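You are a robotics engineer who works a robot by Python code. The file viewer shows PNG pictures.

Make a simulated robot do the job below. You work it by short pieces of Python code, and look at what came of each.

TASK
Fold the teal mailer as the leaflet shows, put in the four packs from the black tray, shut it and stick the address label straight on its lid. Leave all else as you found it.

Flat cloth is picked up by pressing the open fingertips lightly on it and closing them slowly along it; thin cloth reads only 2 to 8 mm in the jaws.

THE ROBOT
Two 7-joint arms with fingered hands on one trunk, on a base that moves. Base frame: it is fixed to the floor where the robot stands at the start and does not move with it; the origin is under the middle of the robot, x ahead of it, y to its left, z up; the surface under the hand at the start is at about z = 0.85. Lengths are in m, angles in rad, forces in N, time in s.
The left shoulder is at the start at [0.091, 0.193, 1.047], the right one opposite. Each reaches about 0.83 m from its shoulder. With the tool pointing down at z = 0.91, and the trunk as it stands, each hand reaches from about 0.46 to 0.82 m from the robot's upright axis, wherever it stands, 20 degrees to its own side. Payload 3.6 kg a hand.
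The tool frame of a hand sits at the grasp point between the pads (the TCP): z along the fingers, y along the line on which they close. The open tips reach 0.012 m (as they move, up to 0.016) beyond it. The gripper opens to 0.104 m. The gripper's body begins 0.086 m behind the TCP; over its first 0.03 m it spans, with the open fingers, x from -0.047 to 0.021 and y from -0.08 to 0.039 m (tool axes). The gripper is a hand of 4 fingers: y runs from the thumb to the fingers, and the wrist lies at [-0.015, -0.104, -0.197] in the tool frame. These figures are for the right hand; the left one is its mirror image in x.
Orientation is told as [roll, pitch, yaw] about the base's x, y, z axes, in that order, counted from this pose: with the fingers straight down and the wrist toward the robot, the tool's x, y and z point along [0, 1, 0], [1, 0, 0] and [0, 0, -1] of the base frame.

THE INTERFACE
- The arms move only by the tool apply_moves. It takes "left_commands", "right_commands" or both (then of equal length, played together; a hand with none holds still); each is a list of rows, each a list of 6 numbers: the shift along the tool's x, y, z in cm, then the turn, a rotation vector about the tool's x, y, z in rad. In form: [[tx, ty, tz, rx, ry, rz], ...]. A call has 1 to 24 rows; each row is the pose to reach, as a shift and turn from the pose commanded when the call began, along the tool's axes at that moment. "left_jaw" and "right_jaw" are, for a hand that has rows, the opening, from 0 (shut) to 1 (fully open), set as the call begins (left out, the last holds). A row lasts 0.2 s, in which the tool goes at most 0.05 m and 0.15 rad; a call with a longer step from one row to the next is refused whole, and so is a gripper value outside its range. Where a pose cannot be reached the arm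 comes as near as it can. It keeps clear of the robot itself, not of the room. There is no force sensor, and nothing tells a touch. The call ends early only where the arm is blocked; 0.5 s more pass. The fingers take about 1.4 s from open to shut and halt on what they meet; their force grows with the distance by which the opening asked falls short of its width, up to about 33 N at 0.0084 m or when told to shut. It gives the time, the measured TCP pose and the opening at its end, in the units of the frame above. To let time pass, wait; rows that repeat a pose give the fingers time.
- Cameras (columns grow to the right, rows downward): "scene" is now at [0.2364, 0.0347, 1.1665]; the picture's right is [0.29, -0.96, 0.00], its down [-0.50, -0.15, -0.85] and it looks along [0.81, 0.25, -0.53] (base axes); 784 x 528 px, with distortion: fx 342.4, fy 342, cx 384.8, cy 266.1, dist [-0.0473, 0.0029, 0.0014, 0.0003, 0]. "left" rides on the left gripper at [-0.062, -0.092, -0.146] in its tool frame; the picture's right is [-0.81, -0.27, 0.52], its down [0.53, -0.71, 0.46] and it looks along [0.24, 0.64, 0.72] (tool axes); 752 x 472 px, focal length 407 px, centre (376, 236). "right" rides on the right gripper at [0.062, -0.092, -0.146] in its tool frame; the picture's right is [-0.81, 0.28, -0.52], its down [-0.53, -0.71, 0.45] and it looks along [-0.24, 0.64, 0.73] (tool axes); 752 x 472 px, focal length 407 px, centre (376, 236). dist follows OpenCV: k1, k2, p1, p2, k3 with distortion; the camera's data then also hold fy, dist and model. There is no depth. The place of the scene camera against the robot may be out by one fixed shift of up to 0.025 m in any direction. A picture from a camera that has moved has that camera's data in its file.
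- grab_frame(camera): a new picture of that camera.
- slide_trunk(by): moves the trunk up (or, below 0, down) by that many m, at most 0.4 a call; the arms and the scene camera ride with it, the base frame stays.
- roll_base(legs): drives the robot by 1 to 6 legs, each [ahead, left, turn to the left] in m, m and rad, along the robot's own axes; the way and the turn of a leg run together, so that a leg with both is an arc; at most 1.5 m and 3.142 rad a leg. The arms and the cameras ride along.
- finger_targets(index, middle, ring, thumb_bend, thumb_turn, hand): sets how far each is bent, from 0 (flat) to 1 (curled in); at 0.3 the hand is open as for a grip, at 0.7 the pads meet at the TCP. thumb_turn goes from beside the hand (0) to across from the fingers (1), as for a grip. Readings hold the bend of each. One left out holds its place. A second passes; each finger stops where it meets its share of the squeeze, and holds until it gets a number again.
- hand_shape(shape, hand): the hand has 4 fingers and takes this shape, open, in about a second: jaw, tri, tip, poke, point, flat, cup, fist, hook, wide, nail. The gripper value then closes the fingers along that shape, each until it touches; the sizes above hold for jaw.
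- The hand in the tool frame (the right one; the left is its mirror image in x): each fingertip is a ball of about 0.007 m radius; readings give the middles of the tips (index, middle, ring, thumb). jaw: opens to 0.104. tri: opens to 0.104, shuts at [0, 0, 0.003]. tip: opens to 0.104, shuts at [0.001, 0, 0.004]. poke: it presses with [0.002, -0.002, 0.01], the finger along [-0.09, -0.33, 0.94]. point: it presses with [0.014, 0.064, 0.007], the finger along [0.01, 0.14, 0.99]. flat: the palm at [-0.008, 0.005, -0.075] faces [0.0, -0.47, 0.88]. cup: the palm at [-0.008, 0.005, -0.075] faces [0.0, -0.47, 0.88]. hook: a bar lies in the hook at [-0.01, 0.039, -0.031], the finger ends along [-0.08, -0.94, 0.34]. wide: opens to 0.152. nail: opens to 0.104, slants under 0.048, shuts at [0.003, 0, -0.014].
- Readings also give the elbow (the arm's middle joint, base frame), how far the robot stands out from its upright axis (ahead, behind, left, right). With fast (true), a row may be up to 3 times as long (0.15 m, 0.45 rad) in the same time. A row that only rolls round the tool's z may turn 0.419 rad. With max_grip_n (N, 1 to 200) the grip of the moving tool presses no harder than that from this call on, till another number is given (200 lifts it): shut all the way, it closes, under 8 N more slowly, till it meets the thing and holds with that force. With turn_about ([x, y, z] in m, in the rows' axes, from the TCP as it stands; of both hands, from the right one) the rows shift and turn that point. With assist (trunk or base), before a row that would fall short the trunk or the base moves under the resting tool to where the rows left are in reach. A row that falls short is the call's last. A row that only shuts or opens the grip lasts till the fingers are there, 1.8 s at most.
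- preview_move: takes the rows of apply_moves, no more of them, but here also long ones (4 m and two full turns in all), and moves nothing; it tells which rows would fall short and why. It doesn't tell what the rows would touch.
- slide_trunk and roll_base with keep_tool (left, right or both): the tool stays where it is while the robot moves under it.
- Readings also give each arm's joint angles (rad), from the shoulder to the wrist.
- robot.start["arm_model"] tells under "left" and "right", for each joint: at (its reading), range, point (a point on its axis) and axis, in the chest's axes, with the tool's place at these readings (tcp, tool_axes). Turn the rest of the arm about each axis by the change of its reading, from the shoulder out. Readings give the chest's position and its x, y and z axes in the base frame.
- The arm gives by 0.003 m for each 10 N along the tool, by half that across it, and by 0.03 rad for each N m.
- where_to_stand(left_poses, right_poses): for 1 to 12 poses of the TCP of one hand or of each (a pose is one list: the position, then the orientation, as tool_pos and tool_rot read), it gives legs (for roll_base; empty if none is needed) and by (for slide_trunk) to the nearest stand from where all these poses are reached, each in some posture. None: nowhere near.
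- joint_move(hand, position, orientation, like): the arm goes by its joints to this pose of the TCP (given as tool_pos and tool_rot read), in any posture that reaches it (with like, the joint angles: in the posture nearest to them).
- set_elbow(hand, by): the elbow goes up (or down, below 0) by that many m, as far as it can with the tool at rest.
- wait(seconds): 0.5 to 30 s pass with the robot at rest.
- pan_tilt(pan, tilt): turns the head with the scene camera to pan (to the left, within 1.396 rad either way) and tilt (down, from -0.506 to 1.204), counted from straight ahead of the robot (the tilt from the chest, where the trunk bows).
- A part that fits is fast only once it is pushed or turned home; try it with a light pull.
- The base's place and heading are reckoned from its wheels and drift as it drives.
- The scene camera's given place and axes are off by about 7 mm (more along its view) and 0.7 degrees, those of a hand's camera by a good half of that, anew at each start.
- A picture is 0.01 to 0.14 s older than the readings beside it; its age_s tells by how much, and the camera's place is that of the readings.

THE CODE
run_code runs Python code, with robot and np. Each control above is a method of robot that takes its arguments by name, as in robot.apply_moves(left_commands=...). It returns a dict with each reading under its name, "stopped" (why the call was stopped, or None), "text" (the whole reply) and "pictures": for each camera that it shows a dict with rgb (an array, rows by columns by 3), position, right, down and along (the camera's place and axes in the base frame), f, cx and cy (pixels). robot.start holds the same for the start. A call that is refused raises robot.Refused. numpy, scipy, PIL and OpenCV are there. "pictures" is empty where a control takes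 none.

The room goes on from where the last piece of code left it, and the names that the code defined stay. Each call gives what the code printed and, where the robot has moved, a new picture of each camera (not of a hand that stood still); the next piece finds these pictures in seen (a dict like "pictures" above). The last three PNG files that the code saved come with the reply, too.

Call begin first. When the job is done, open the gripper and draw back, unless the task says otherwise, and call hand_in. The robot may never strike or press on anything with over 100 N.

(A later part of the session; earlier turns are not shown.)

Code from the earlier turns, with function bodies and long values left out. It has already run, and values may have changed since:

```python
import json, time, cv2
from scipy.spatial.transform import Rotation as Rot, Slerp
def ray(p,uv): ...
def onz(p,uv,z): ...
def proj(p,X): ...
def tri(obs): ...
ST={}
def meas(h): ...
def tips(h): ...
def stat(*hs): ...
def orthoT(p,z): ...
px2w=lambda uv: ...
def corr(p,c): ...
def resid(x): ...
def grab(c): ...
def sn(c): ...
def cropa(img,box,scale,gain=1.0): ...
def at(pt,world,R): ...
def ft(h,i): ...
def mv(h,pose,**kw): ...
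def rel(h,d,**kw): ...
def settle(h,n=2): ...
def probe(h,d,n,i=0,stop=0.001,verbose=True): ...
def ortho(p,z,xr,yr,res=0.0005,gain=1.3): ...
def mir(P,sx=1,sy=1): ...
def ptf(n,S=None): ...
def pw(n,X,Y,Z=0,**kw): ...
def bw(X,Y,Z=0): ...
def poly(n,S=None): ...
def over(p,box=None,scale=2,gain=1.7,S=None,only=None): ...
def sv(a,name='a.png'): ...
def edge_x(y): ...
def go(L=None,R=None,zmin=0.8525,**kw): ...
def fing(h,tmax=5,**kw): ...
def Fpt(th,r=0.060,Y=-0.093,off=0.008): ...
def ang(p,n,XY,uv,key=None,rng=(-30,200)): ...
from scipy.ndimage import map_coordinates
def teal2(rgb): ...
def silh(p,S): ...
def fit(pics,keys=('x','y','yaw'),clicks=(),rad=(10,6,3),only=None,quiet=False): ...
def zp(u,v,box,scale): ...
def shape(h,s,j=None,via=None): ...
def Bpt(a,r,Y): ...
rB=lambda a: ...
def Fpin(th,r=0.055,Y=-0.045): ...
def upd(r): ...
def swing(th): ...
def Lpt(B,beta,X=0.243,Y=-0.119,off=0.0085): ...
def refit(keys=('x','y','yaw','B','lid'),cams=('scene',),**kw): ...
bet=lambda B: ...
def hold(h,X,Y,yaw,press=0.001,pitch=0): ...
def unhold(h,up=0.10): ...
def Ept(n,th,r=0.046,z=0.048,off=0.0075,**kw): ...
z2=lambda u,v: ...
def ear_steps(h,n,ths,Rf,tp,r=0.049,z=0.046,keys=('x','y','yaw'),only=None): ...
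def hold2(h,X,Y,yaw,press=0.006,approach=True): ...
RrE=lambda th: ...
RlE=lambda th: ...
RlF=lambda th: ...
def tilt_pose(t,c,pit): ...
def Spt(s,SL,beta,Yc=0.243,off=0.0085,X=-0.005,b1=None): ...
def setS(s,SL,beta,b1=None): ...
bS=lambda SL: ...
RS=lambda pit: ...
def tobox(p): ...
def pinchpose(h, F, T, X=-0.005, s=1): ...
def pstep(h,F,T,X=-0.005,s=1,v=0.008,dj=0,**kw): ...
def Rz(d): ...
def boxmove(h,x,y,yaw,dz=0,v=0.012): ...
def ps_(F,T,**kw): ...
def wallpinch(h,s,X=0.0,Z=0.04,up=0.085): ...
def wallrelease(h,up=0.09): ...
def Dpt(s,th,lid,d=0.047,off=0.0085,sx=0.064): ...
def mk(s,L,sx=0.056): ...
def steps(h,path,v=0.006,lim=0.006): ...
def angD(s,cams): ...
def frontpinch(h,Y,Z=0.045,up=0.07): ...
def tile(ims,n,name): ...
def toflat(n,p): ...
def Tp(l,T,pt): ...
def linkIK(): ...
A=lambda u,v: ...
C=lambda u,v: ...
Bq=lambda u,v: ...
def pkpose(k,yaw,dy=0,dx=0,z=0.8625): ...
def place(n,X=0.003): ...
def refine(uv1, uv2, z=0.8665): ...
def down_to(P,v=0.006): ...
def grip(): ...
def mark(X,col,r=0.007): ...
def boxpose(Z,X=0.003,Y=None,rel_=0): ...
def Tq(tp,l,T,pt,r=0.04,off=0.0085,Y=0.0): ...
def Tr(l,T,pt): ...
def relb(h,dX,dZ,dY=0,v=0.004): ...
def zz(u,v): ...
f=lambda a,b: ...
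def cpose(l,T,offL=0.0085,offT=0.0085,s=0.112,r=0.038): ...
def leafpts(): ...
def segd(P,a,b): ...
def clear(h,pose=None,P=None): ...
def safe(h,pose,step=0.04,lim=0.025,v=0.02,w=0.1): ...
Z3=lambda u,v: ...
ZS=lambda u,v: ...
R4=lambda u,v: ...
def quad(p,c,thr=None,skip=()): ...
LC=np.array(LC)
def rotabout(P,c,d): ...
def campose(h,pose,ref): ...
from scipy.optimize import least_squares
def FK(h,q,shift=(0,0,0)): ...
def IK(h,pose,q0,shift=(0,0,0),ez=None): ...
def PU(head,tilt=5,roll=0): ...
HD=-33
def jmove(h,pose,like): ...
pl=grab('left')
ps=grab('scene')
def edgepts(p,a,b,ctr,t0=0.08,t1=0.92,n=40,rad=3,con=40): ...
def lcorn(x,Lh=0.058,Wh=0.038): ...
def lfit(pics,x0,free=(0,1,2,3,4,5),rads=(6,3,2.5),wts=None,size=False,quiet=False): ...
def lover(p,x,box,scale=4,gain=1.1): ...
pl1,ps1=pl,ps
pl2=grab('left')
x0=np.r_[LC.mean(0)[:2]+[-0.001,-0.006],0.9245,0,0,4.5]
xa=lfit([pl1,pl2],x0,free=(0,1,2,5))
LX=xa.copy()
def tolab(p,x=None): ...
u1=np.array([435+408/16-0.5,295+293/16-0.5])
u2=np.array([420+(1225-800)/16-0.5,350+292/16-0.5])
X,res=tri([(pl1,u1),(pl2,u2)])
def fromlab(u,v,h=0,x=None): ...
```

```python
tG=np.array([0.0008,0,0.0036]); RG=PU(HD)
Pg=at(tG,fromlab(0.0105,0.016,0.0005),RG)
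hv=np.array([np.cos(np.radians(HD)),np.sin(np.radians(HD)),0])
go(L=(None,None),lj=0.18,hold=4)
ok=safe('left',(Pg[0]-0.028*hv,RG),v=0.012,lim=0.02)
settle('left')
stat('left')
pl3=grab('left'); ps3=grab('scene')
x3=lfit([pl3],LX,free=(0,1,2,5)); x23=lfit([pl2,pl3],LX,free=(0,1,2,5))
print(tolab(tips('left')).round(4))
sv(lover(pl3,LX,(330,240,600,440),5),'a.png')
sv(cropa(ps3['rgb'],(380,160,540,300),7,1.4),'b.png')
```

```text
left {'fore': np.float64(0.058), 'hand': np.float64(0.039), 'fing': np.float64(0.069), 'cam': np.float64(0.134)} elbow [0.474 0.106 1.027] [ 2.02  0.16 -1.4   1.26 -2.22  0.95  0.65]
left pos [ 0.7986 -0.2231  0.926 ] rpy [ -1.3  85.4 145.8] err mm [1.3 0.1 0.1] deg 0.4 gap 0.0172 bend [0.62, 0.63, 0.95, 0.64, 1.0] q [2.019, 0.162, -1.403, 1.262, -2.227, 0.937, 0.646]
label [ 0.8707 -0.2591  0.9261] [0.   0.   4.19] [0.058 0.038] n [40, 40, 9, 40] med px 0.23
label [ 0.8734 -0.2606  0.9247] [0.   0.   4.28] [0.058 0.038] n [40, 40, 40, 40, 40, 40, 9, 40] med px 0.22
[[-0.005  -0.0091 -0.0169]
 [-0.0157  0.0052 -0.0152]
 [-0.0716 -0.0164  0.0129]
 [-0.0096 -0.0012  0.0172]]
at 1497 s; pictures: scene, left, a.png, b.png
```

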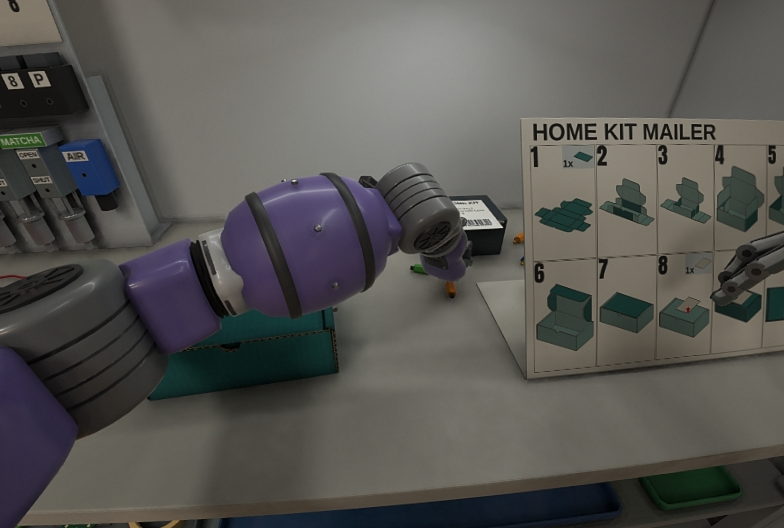

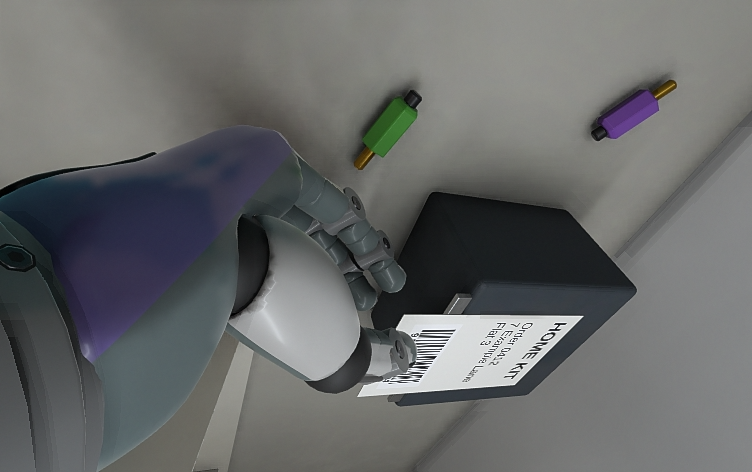

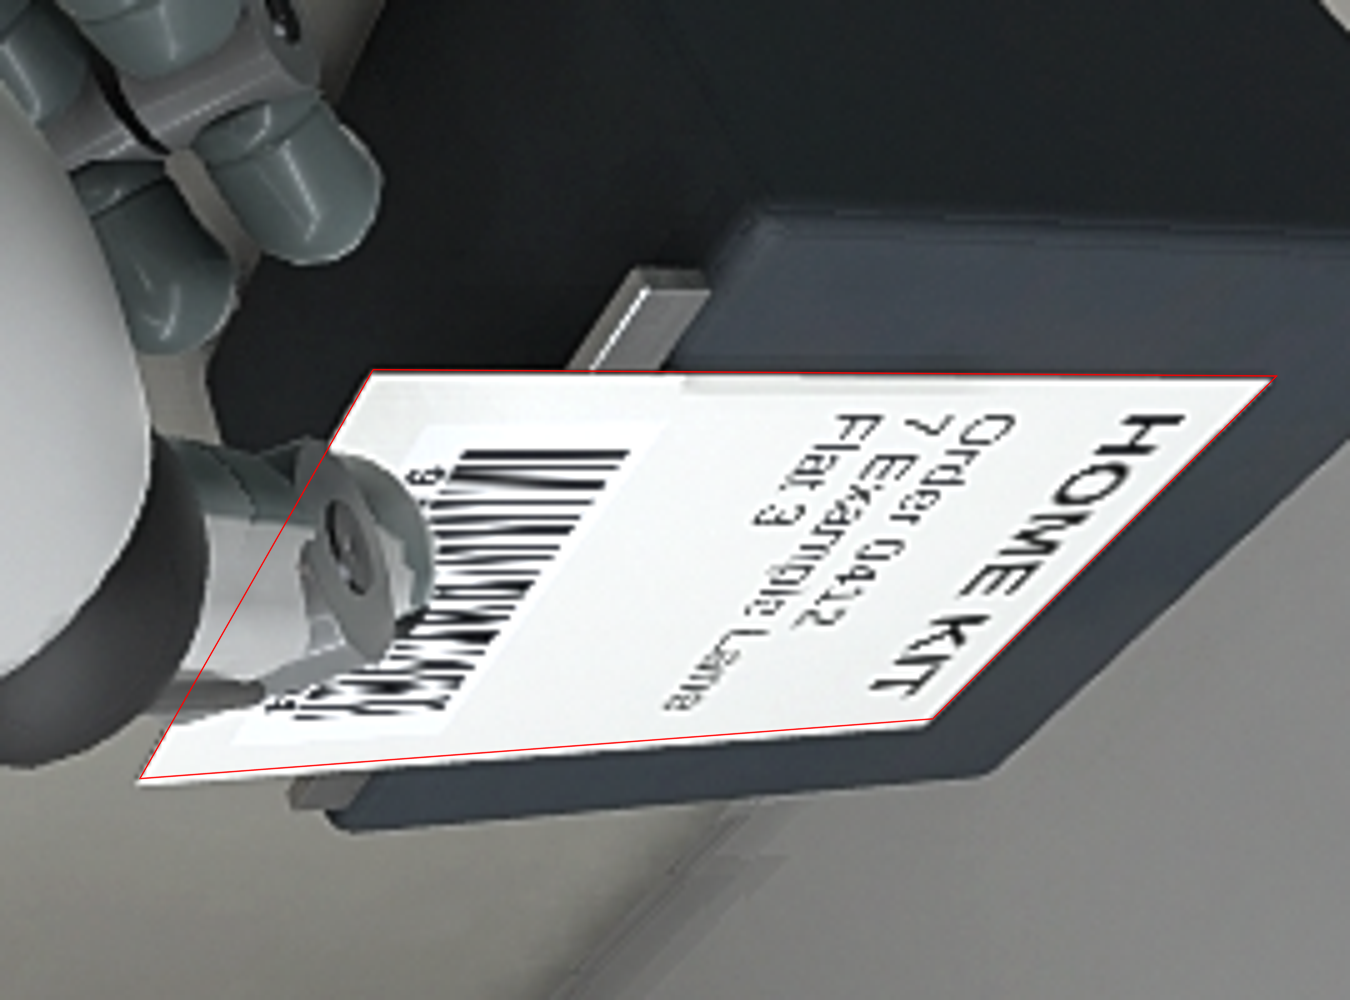

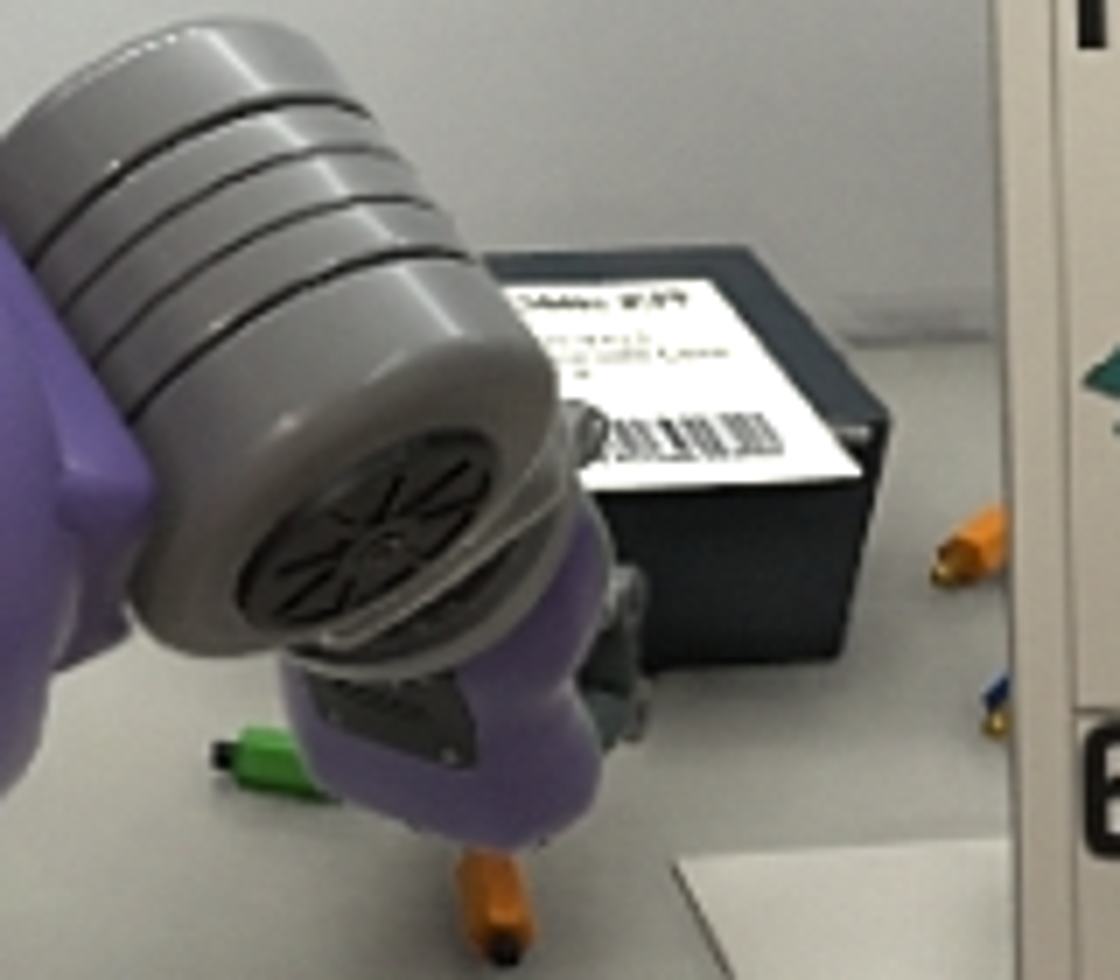

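```python
mv('left',Pg,v=0.005)
stat('left')
pl4=grab('left')
x4=lfit([pl4],LX,free=(0,1,2,5)); x34=lfit([pl2,pl3,pl4],LX,free=(0,1,2,5))
print(tolab(tips('left')).round(4)); print(tolab(tips('left'),x4).round(4))
im=lover(pl4,LX,(330,240,620,440),5)
for t in tips('left')[[0,1,3]]:
    c=(proj(pl4,t)[0]-[330,240]+0.5)*5; rr=0.007*407/((t-pl4['position'])@pl4['along'])*5
    cv2.circle(im,(int(c[0]),int(c[1])),int(rr),(0,255,0),1,cv2.LINE_AA)
sv(im,'a.png')
```

```text
left pos [ 0.8226 -0.2385  0.9265] rpy [ -0.9  85.5 146.1] err mm [ 1.8 -0.1  0.6] deg 0.5 gap 0.0172 bend [0.62, 0.63, 0.95, 0.64, 1.0] q [2.032, 0.059, -1.391, 1.063, -2.173, 0.888, 0.539]
label [ 0.8691 -0.2582  0.9261] [0.   0.   4.28] [0.058 0.038] n [40, 25, 35] med px 0.06
label [ 0.8726 -0.26    0.925 ] [0.   0.   4.36] [0.058 0.038] n [40, 40, 40, 40, 40, 40, 9, 40, 40, 26, 36] med px 0.30
[[ 0.0178  0.008  -0.0164]
 [ 0.0071  0.0224 -0.0147]
 [-0.0488  0.0007  0.0134]
 [ 0.0131  0.016   0.0177]]
[[ 0.021   0.0095 -0.0174]
 [ 0.0102  0.0238 -0.0157]
 [-0.0457  0.0022  0.0124]
 [ 0.0163  0.0174  0.0167]]
at 1501 s; pictures: scene, left, a.png
```

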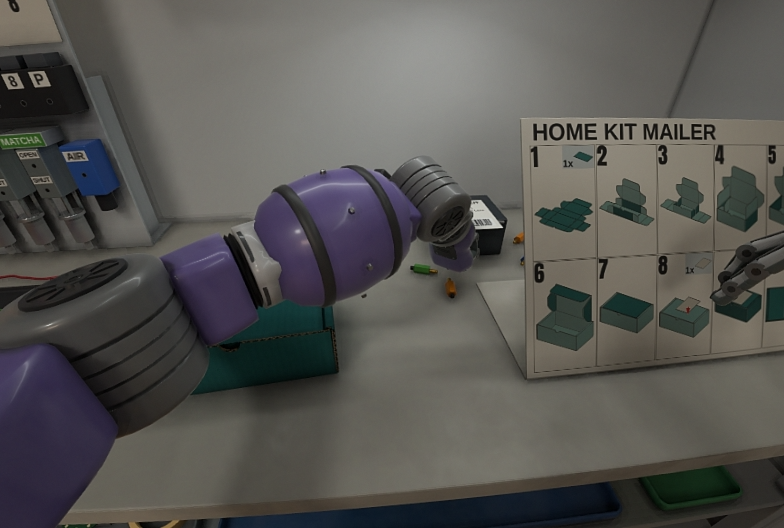

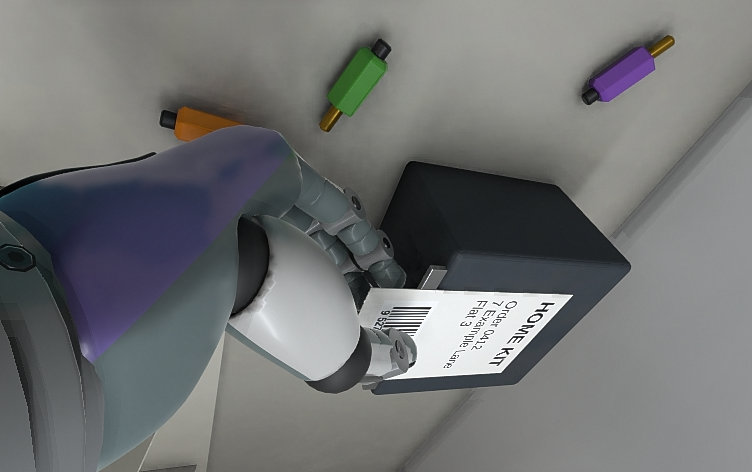

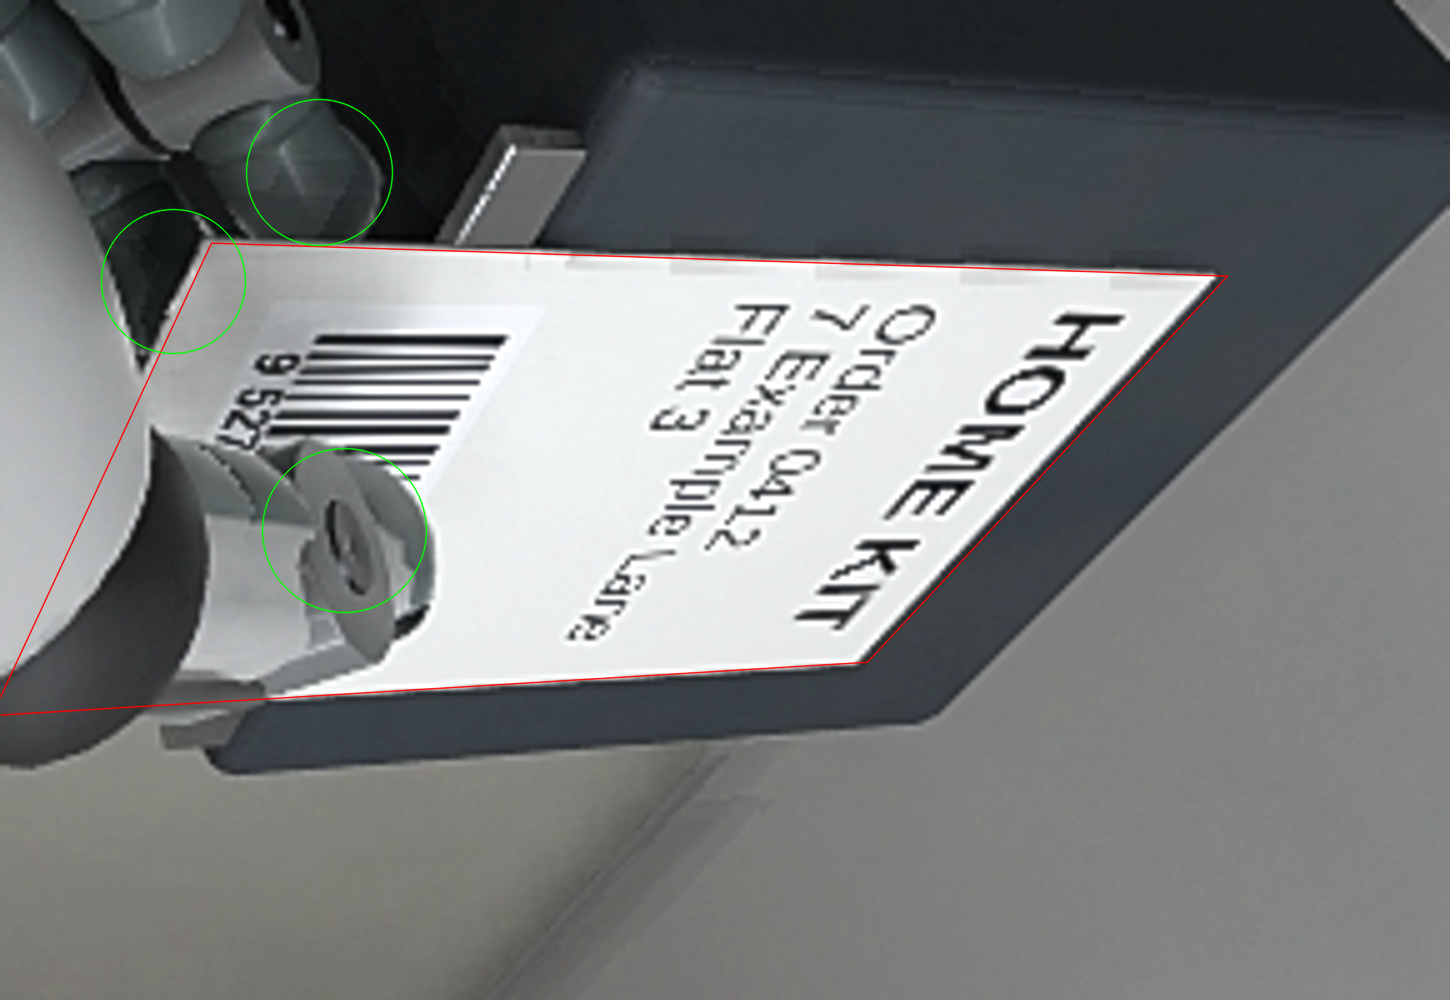

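```python
rel('left',(-0.0022,-0.0002,0),v=0.002)
go(L=(None,None),lj=0.08,hold=4,max_grip_n=7)
print(ST['left_finger_gap'],ST['left_fingertips']); print(tolab(tips('left')).round(4))
pl5=grab('left'); x5=lfit([pl5],LX,free=(0,1,2,5))
sv(lover(pl5,LX,(330,240,620,440),5),'a.png')
```

```text
0.0086 [[-0.0074, 0.0106, 0.0042], [0.0088, 0.0105, 0.004], [0.0245, -0.0075, -0.0555], [-0.0004, -0.0122, 0.0025]]
[[ 0.0136  0.0091 -0.01  ]
 [ 0.0036  0.0219 -0.0099]
 [-0.052  -0.0009  0.0127]
 [ 0.0094  0.0148  0.0129]]
label [ 0.8705 -0.2579  0.9266] [0.   0.   4.19] [0.058 0.038] n [40, 38, 37] med px 0.06
at 1506 s; pictures: scene, left, a.png
```

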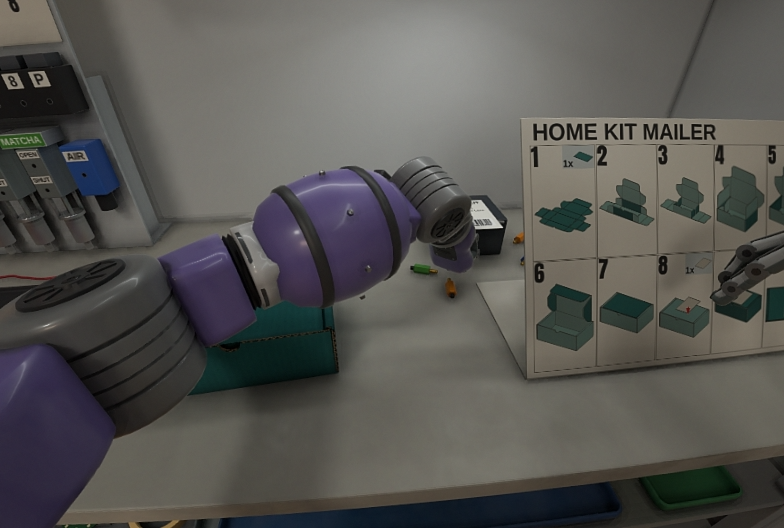

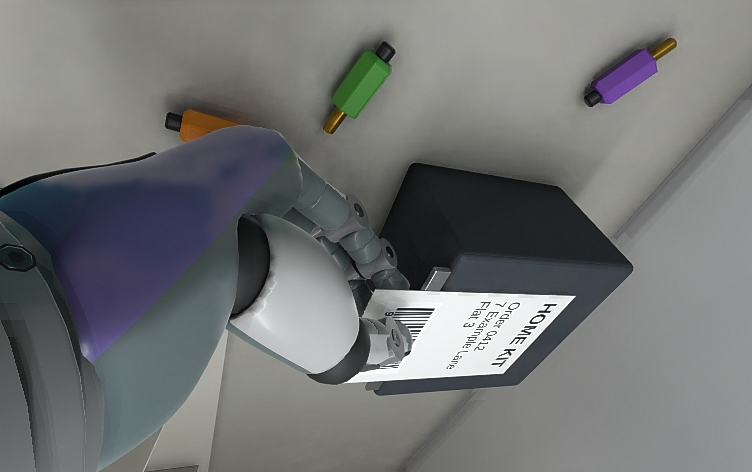

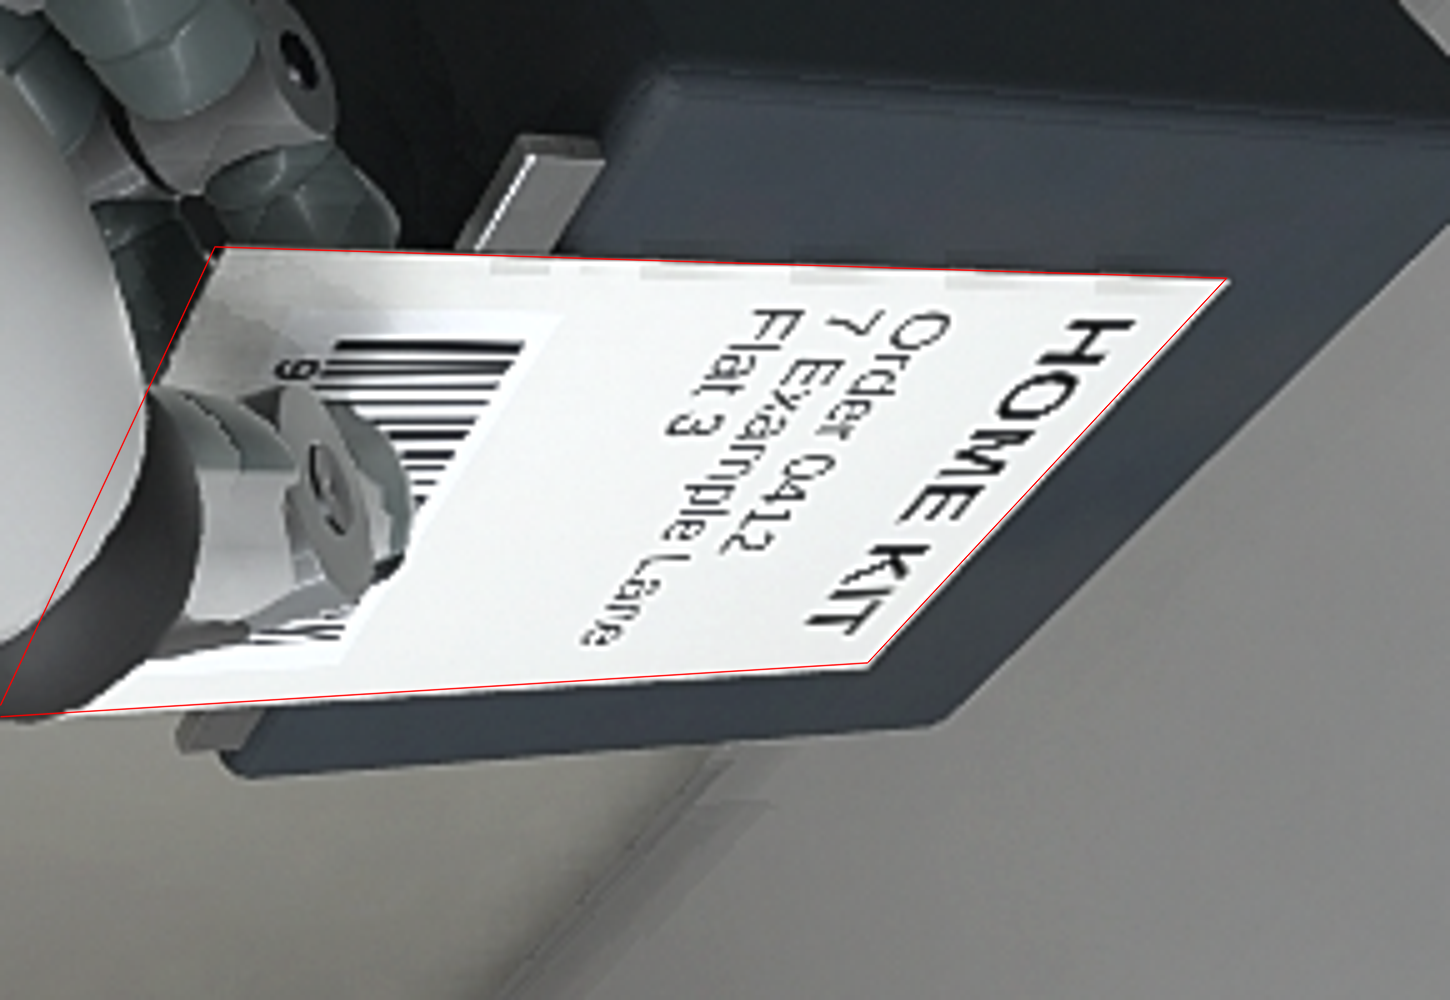

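```python
rel('left',(0.0012,0,0),v=0.002)
print(tolab(tips('left')).round(4))
go(L=(None,None),lj=0.0,hold=8,max_grip_n=7)
upd(robot.wait(seconds=0.5))
print(ST['left_finger_gap'],ST['left_fingertips'],ST['left_bend']); print(tolab(tips('left')).round(4))
pl6=grab('left'); x6=lfit([pl6],LX,free=(0,1,2,5))
sv(lover(pl6,LX,(330,240,620,440),5),'a.png')
```

```text
[[ 0.0157  0.0086 -0.0084]
 [ 0.0057  0.0213 -0.0083]
 [-0.0498 -0.0013  0.0143]
 [ 0.0115  0.0142  0.0145]]
0.0 [[-0.0088, 0.004, 0.004], [0.009, 0.0045, 0.0035], [0.0255, -0.005, -0.0652], [0.0003, -0.0065, 0.0026]] [0.7, 0.7, 1.0, 0.7, 1.0]
[[ 0.0168  0.0077 -0.0017]
 [ 0.0056  0.0215 -0.0022]
 [-0.0583 -0.0065  0.0127]
 [ 0.0108  0.0146  0.0089]]
label [ 0.8604 -0.252   0.9325] [0.   0.   6.44] [0.058 0.038] n [40, 39, 34] med px 0.16
at 1511 s; pictures: scene, left, a.png
```

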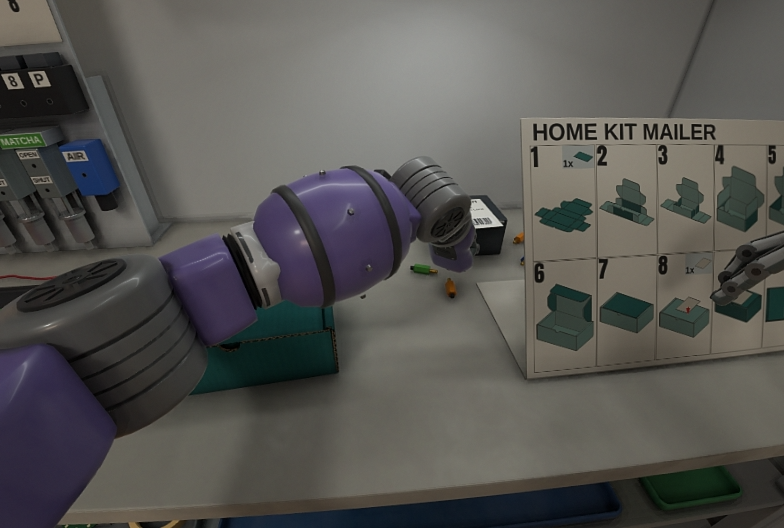

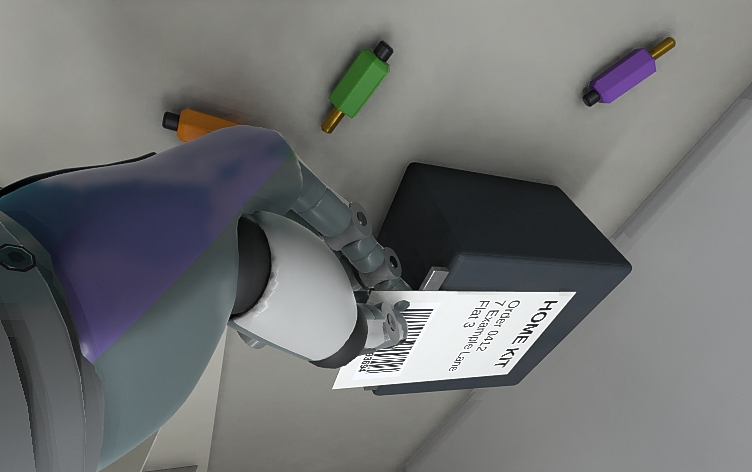

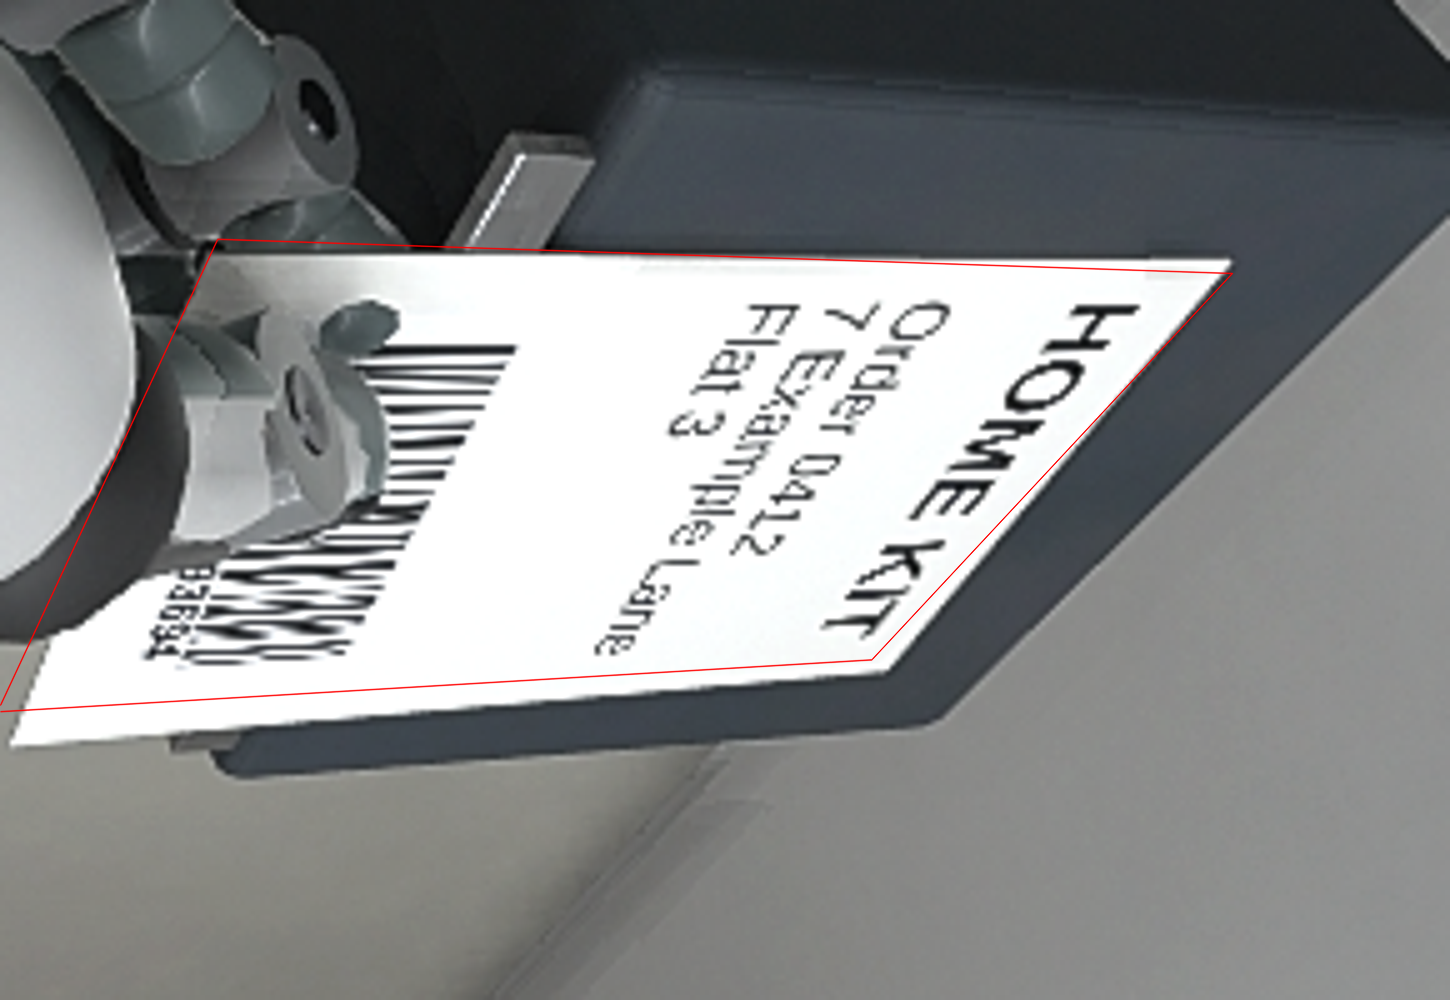

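```python
x6=lfit([pl6],LX,rads=(8,4,2.5))
rel('left',(0,0,0.012),v=0.002)
stat('left')
pl7=grab('left'); ps7=grab('scene')
x7=lfit([pl7],x6+np.r_[0,0,0.012,0,0,0,0,0],rads=(10,5,2.5))
sv(lover(pl7,x7,(300,240,620,440),5),'a.png')
```

```text
label [ 0.8726 -0.2591  0.9267] [-2.17  0.84  5.11] [0.058 0.038] n [40, 40, 8, 37] med px 0.05
left pos [ 0.8192 -0.2384  0.936 ] rpy [  1.1  85.1 148.1] err mm [-0.6  0.2 -1.9] deg 0.1 gap 0.0 bend [0.64, 0.7, 1.0, 0.7, 1.0] q [2.046, 0.063, -1.382, 1.075, -2.162, 0.911, 0.541]
label [ 0.8714 -0.2576  0.9409] [-22.91   1.43   2.51] [0.058 0.038] n [40, 40, 16, 38] med px 0.13
at 1515 s; pictures: scene, left, a.png
```

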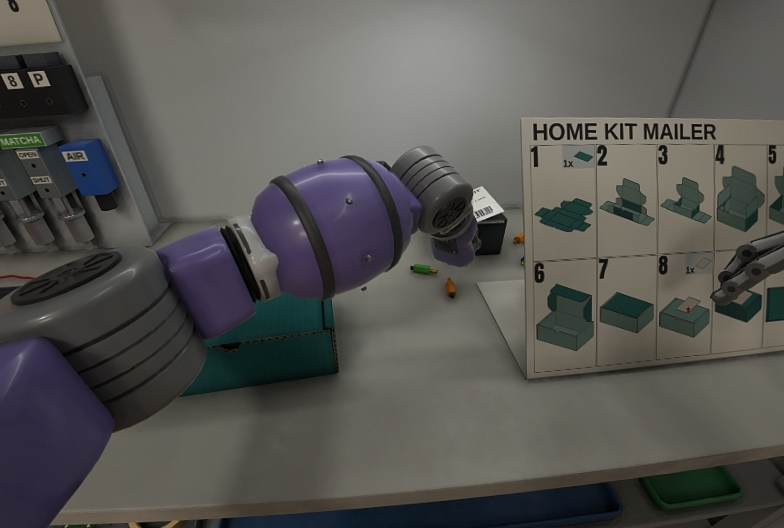

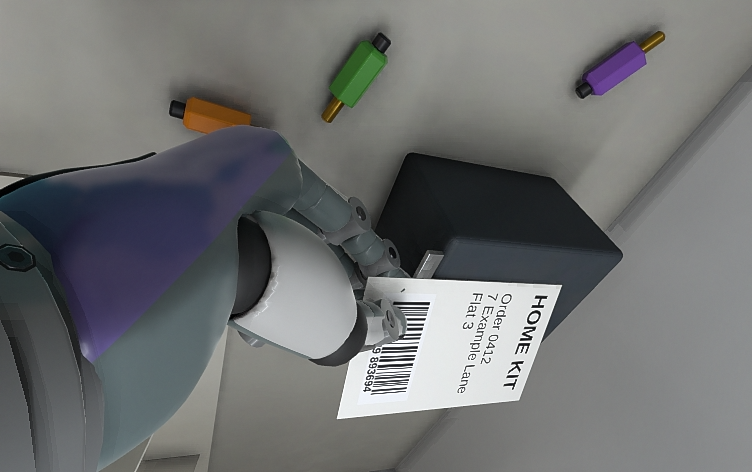

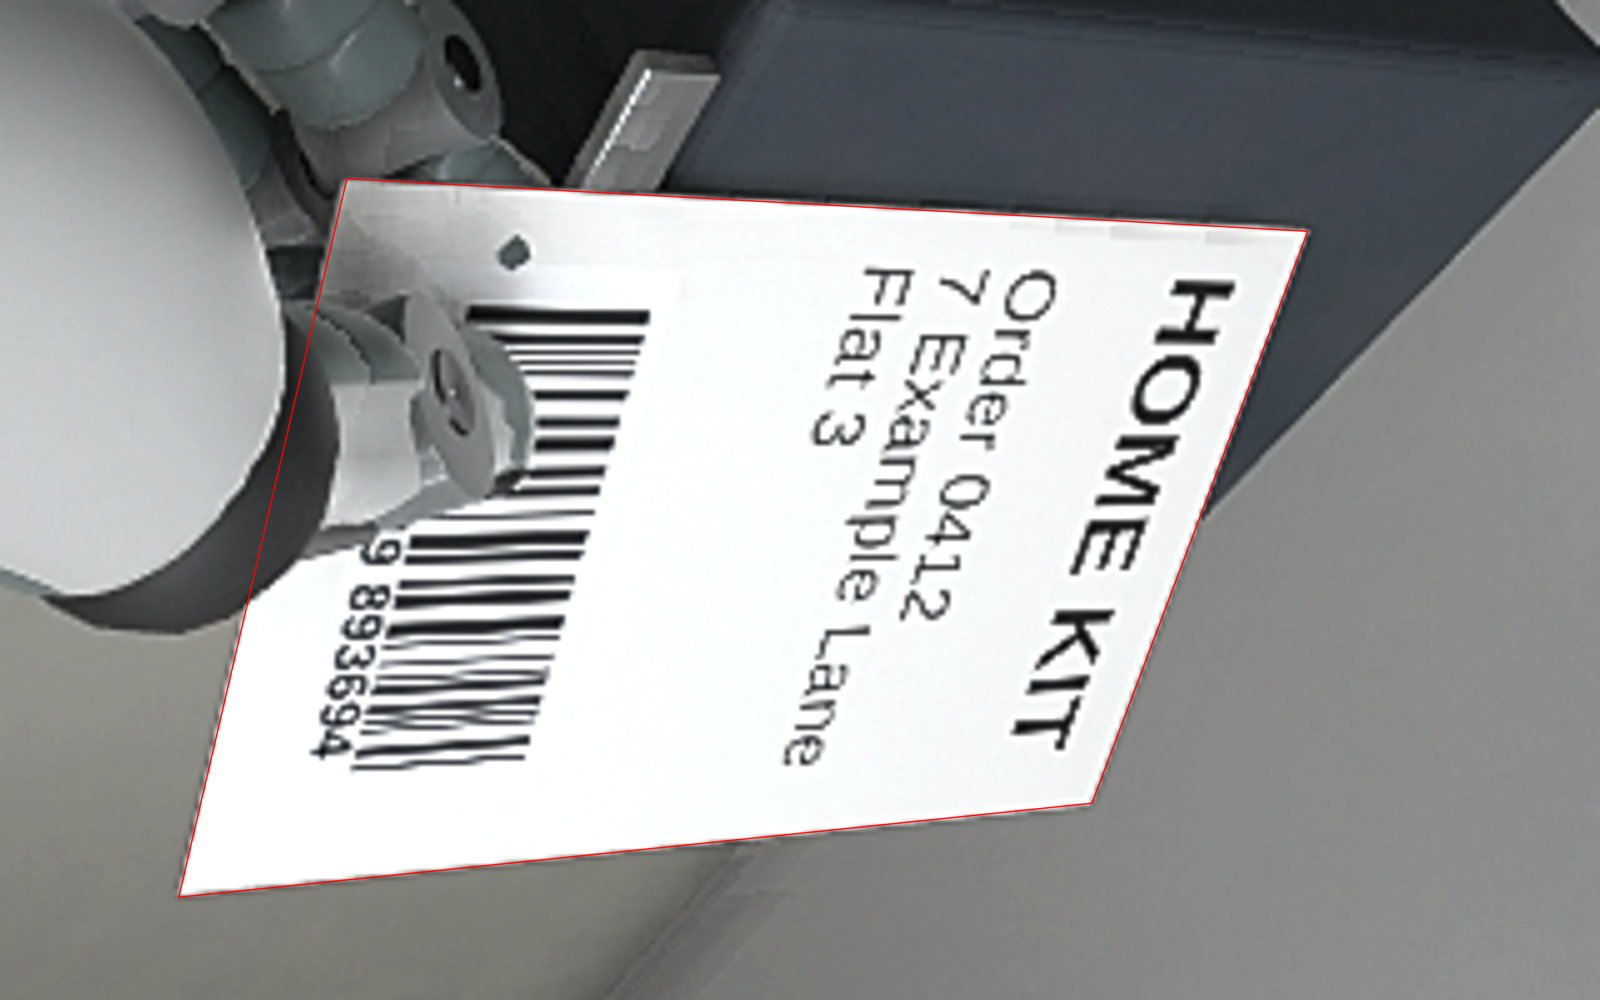

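```python
print(ST['left_fingertips']); print(tolab(tips('left')).round(4))
rel('left',(0,0,-0.009),v=0.002)
print(ST['left_fingertips'],ST['left_bend']); print(tolab(tips('left')).round(4))
rel('left',(-0.007,0,0),v=0.002)
print(ST['left_fingertips'],ST['left_bend']); print(tolab(tips('left')).round(4))
rel('left',(-0.002,0,0.012),v=0.002)
stat('left'); print(ST['left_fingertips']); print(tolab(tips('left')).round(4))
pl8=grab('left')
def lhand(x,pose):   # label pose vector -> in tool frame
    p,R=pose; return R.T@(x[:3]-p), R.T@Rot.from_euler('xyz',x[3:6],degrees=True).as_matrix()
def lworld(G,pose):
    p,R=pose; return np.r_[p+R@G[0],Rot.from_matrix(R@G[1]).as_euler('xyz',degrees=True),0.058,0.038]
x8=lfit([pl8],x6+np.r_[-0.009,0,0.014,0,0,0,0,0],rads=(14,7,3,2.5))
sv(lover(pl8,x8,(300,240,620,440),5),'a.png')
```

```text
[[-0.0097, 0.0122, 0.005], [0.0081, 0.0051, 0.0033], [0.0252, -0.0042, -0.0655], [-0.0003, -0.0044, 0.0015]]
[[ 0.0155  0.0077 -0.0017]
 [ 0.0039  0.0212  0.0056]
 [-0.0603 -0.0063  0.0207]
 [ 0.0082  0.0139  0.0152]]
[[-0.0095, 0.0069, 0.0033], [0.0091, 0.0046, 0.0037], [0.0252, -0.0042, -0.0655], [0.0007, -0.0065, 0.0026]] [0.7, 0.7, 1.0, 0.7, 1.0]
[[ 0.0146  0.008  -0.0026]
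 [ 0.0038  0.0232 -0.0004]
 [-0.0602 -0.0053  0.014 ]
 [ 0.0088  0.0164  0.0108]]
[[-0.0088, 0.0037, 0.0031], [0.0081, 0.0064, 0.0042], [0.0252, -0.0042, -0.0655], [-0.0003, -0.0073, 0.0023]] [0.71, 0.7, 1.0, 0.7, 1.0]
[[ 0.0073  0.0064  0.001 ]
 [-0.0022  0.0204 -0.0018]
 [-0.0672 -0.0077  0.0143]
 [ 0.0022  0.0132  0.012 ]]
left pos [ 0.8114 -0.2394  0.9411] rpy [ -1.1  85.4 145.7] err mm [ 0.6 -0.8  0.2] deg 0.5 gap 0.0 bend [0.71, 0.7, 1.0, 0.7, 1.0] q [2.049, 0.086, -1.382, 1.136, -2.185, 0.934, 0.579]
[[-0.0085, 0.0048, 0.0038], [0.0081, 0.0064, 0.0042], [0.0252, -0.0042, -0.0655], [0.0, -0.0063, 0.0035]]
[[ 0.0065  0.0088  0.0109]
 [-0.0033  0.0221  0.0093]
 [-0.0682 -0.0061  0.0254]
 [ 0.0018  0.0159  0.022 ]]
label [ 0.8726 -0.2757  0.9286] [-3.73 -1.74  7.75] [0.058 0.038] n [16, 40, 6, 35] med px 0.13
at 1521 s; pictures: scene, left, a.png
```

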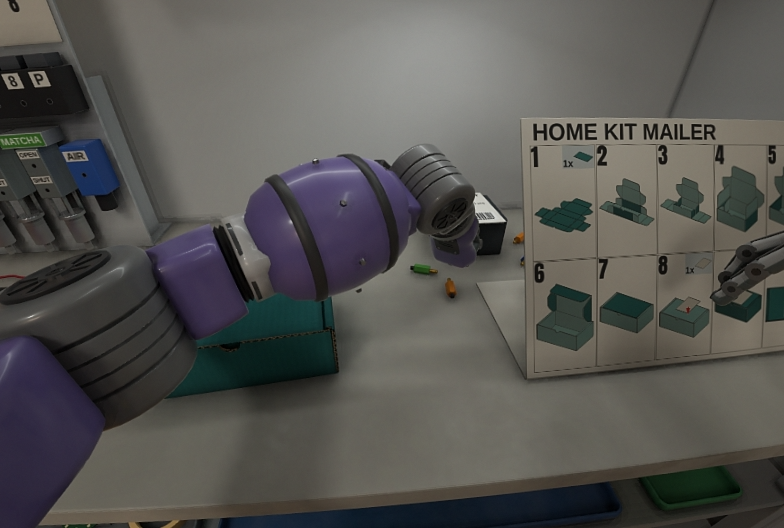

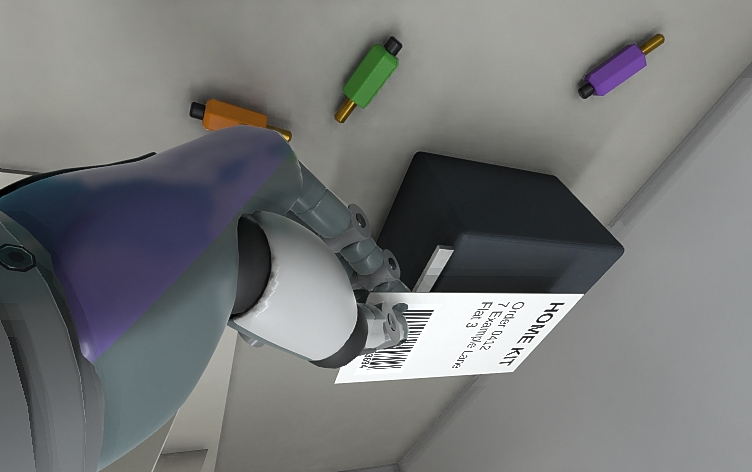

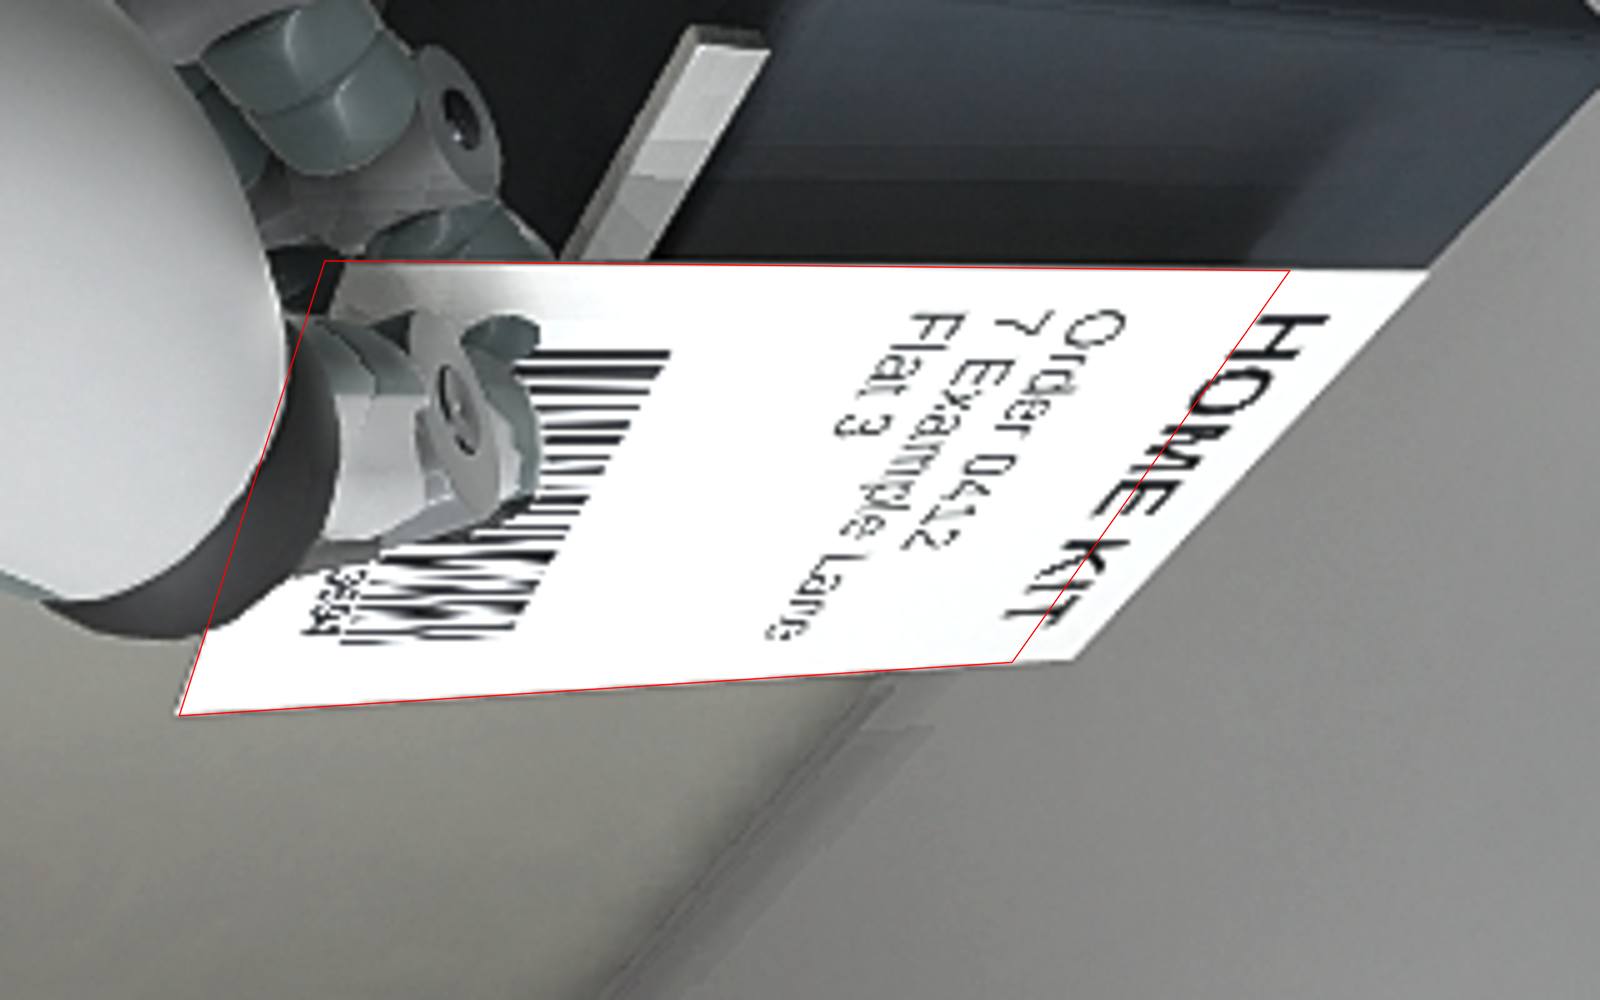

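```python
def lpnp(p,uv,x0):
    f=lambda v:(proj(p,lcorn(v))-np.array(uv)).ravel()
    s=least_squares(f,np.array(x0[:6],float),x_scale=[1e-3]*3+[1]*3); print('pnp',s.x.round(4),np.abs(s.fun).max().round(2)); return s.x
x8=lpnp(pl8,[[585.5,293.5],[514.3,371.3],[335.3,382.5],[368.5,292]],x6+np.r_[-0.009,0,0.014,0,0,0,0,0])
x8=lfit([pl8],x8,rads=(3,2.5))
G=lhand(x8,meas('left')); print(G[0],Rot.from_matrix(G[1]).as_euler('xyz',degrees=True))
print(tolab(tips('left'),x8).round(4))
rel('left',(-0.01,0.01,0.025),v=0.006)
rel('left',(-0.04,0.10,0.02),v=0.012)
stat('left')
pl9=grab('left'); x9=lfit([pl9],lworld(G,meas('left')),rads=(4,2.5))
G9=lhand(x9,meas('left')); print(G9[0],Rot.from_matrix(G9[1]).as_euler('xyz',degrees=True))
print(tolab(tips('left'),x9).round(4))
sv(lover(pl9,x9,(300,240,620,440),5),'a.png')
```

```text
pnp [ 0.8642 -0.258   0.9415  0.9398 -1.9384  8.1067] 0.79
label [ 0.8639 -0.2574  0.942 ] [ 1.03 -1.57  7.52] [0.058 0.038] n [40, 40, 6, 37] med px 0.08
[-0.0137 -0.0051  0.0536] [ -97.7519  -48.9075 -172.4193]
[[ 0.0162  0.0092 -0.0053]
 [ 0.0056  0.0219 -0.0064]
 [-0.0572 -0.0101  0.0108]
 [ 0.0114  0.0158  0.006 ]]
left pos [ 0.7612 -0.1279  0.9869] rpy [ -0.9  85.4 145.9] err mm [0.5 0.7 1. ] deg 0.5 gap 0.0 bend [0.7, 0.71, 1.0, 0.7, 1.0] q [2.086, 0.487, -1.333, 1.642, -2.114, 1.066, 0.648]
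label [ 0.8063 -0.1309  0.9992] [ 4.51 -0.16  4.86] [0.058 0.038] n [38, 6, 32] med px 0.11
[-0.0221 -0.0153  0.0383] [ -93.0926  -51.7361 -173.9914]
[[ 0.0211  0.0274 -0.0181]
 [ 0.0104  0.0412 -0.0173]
 [-0.0534  0.0113 -0.0047]
 [ 0.0164  0.0341 -0.0065]]
at 1527 s; pictures: scene, left, a.png
```

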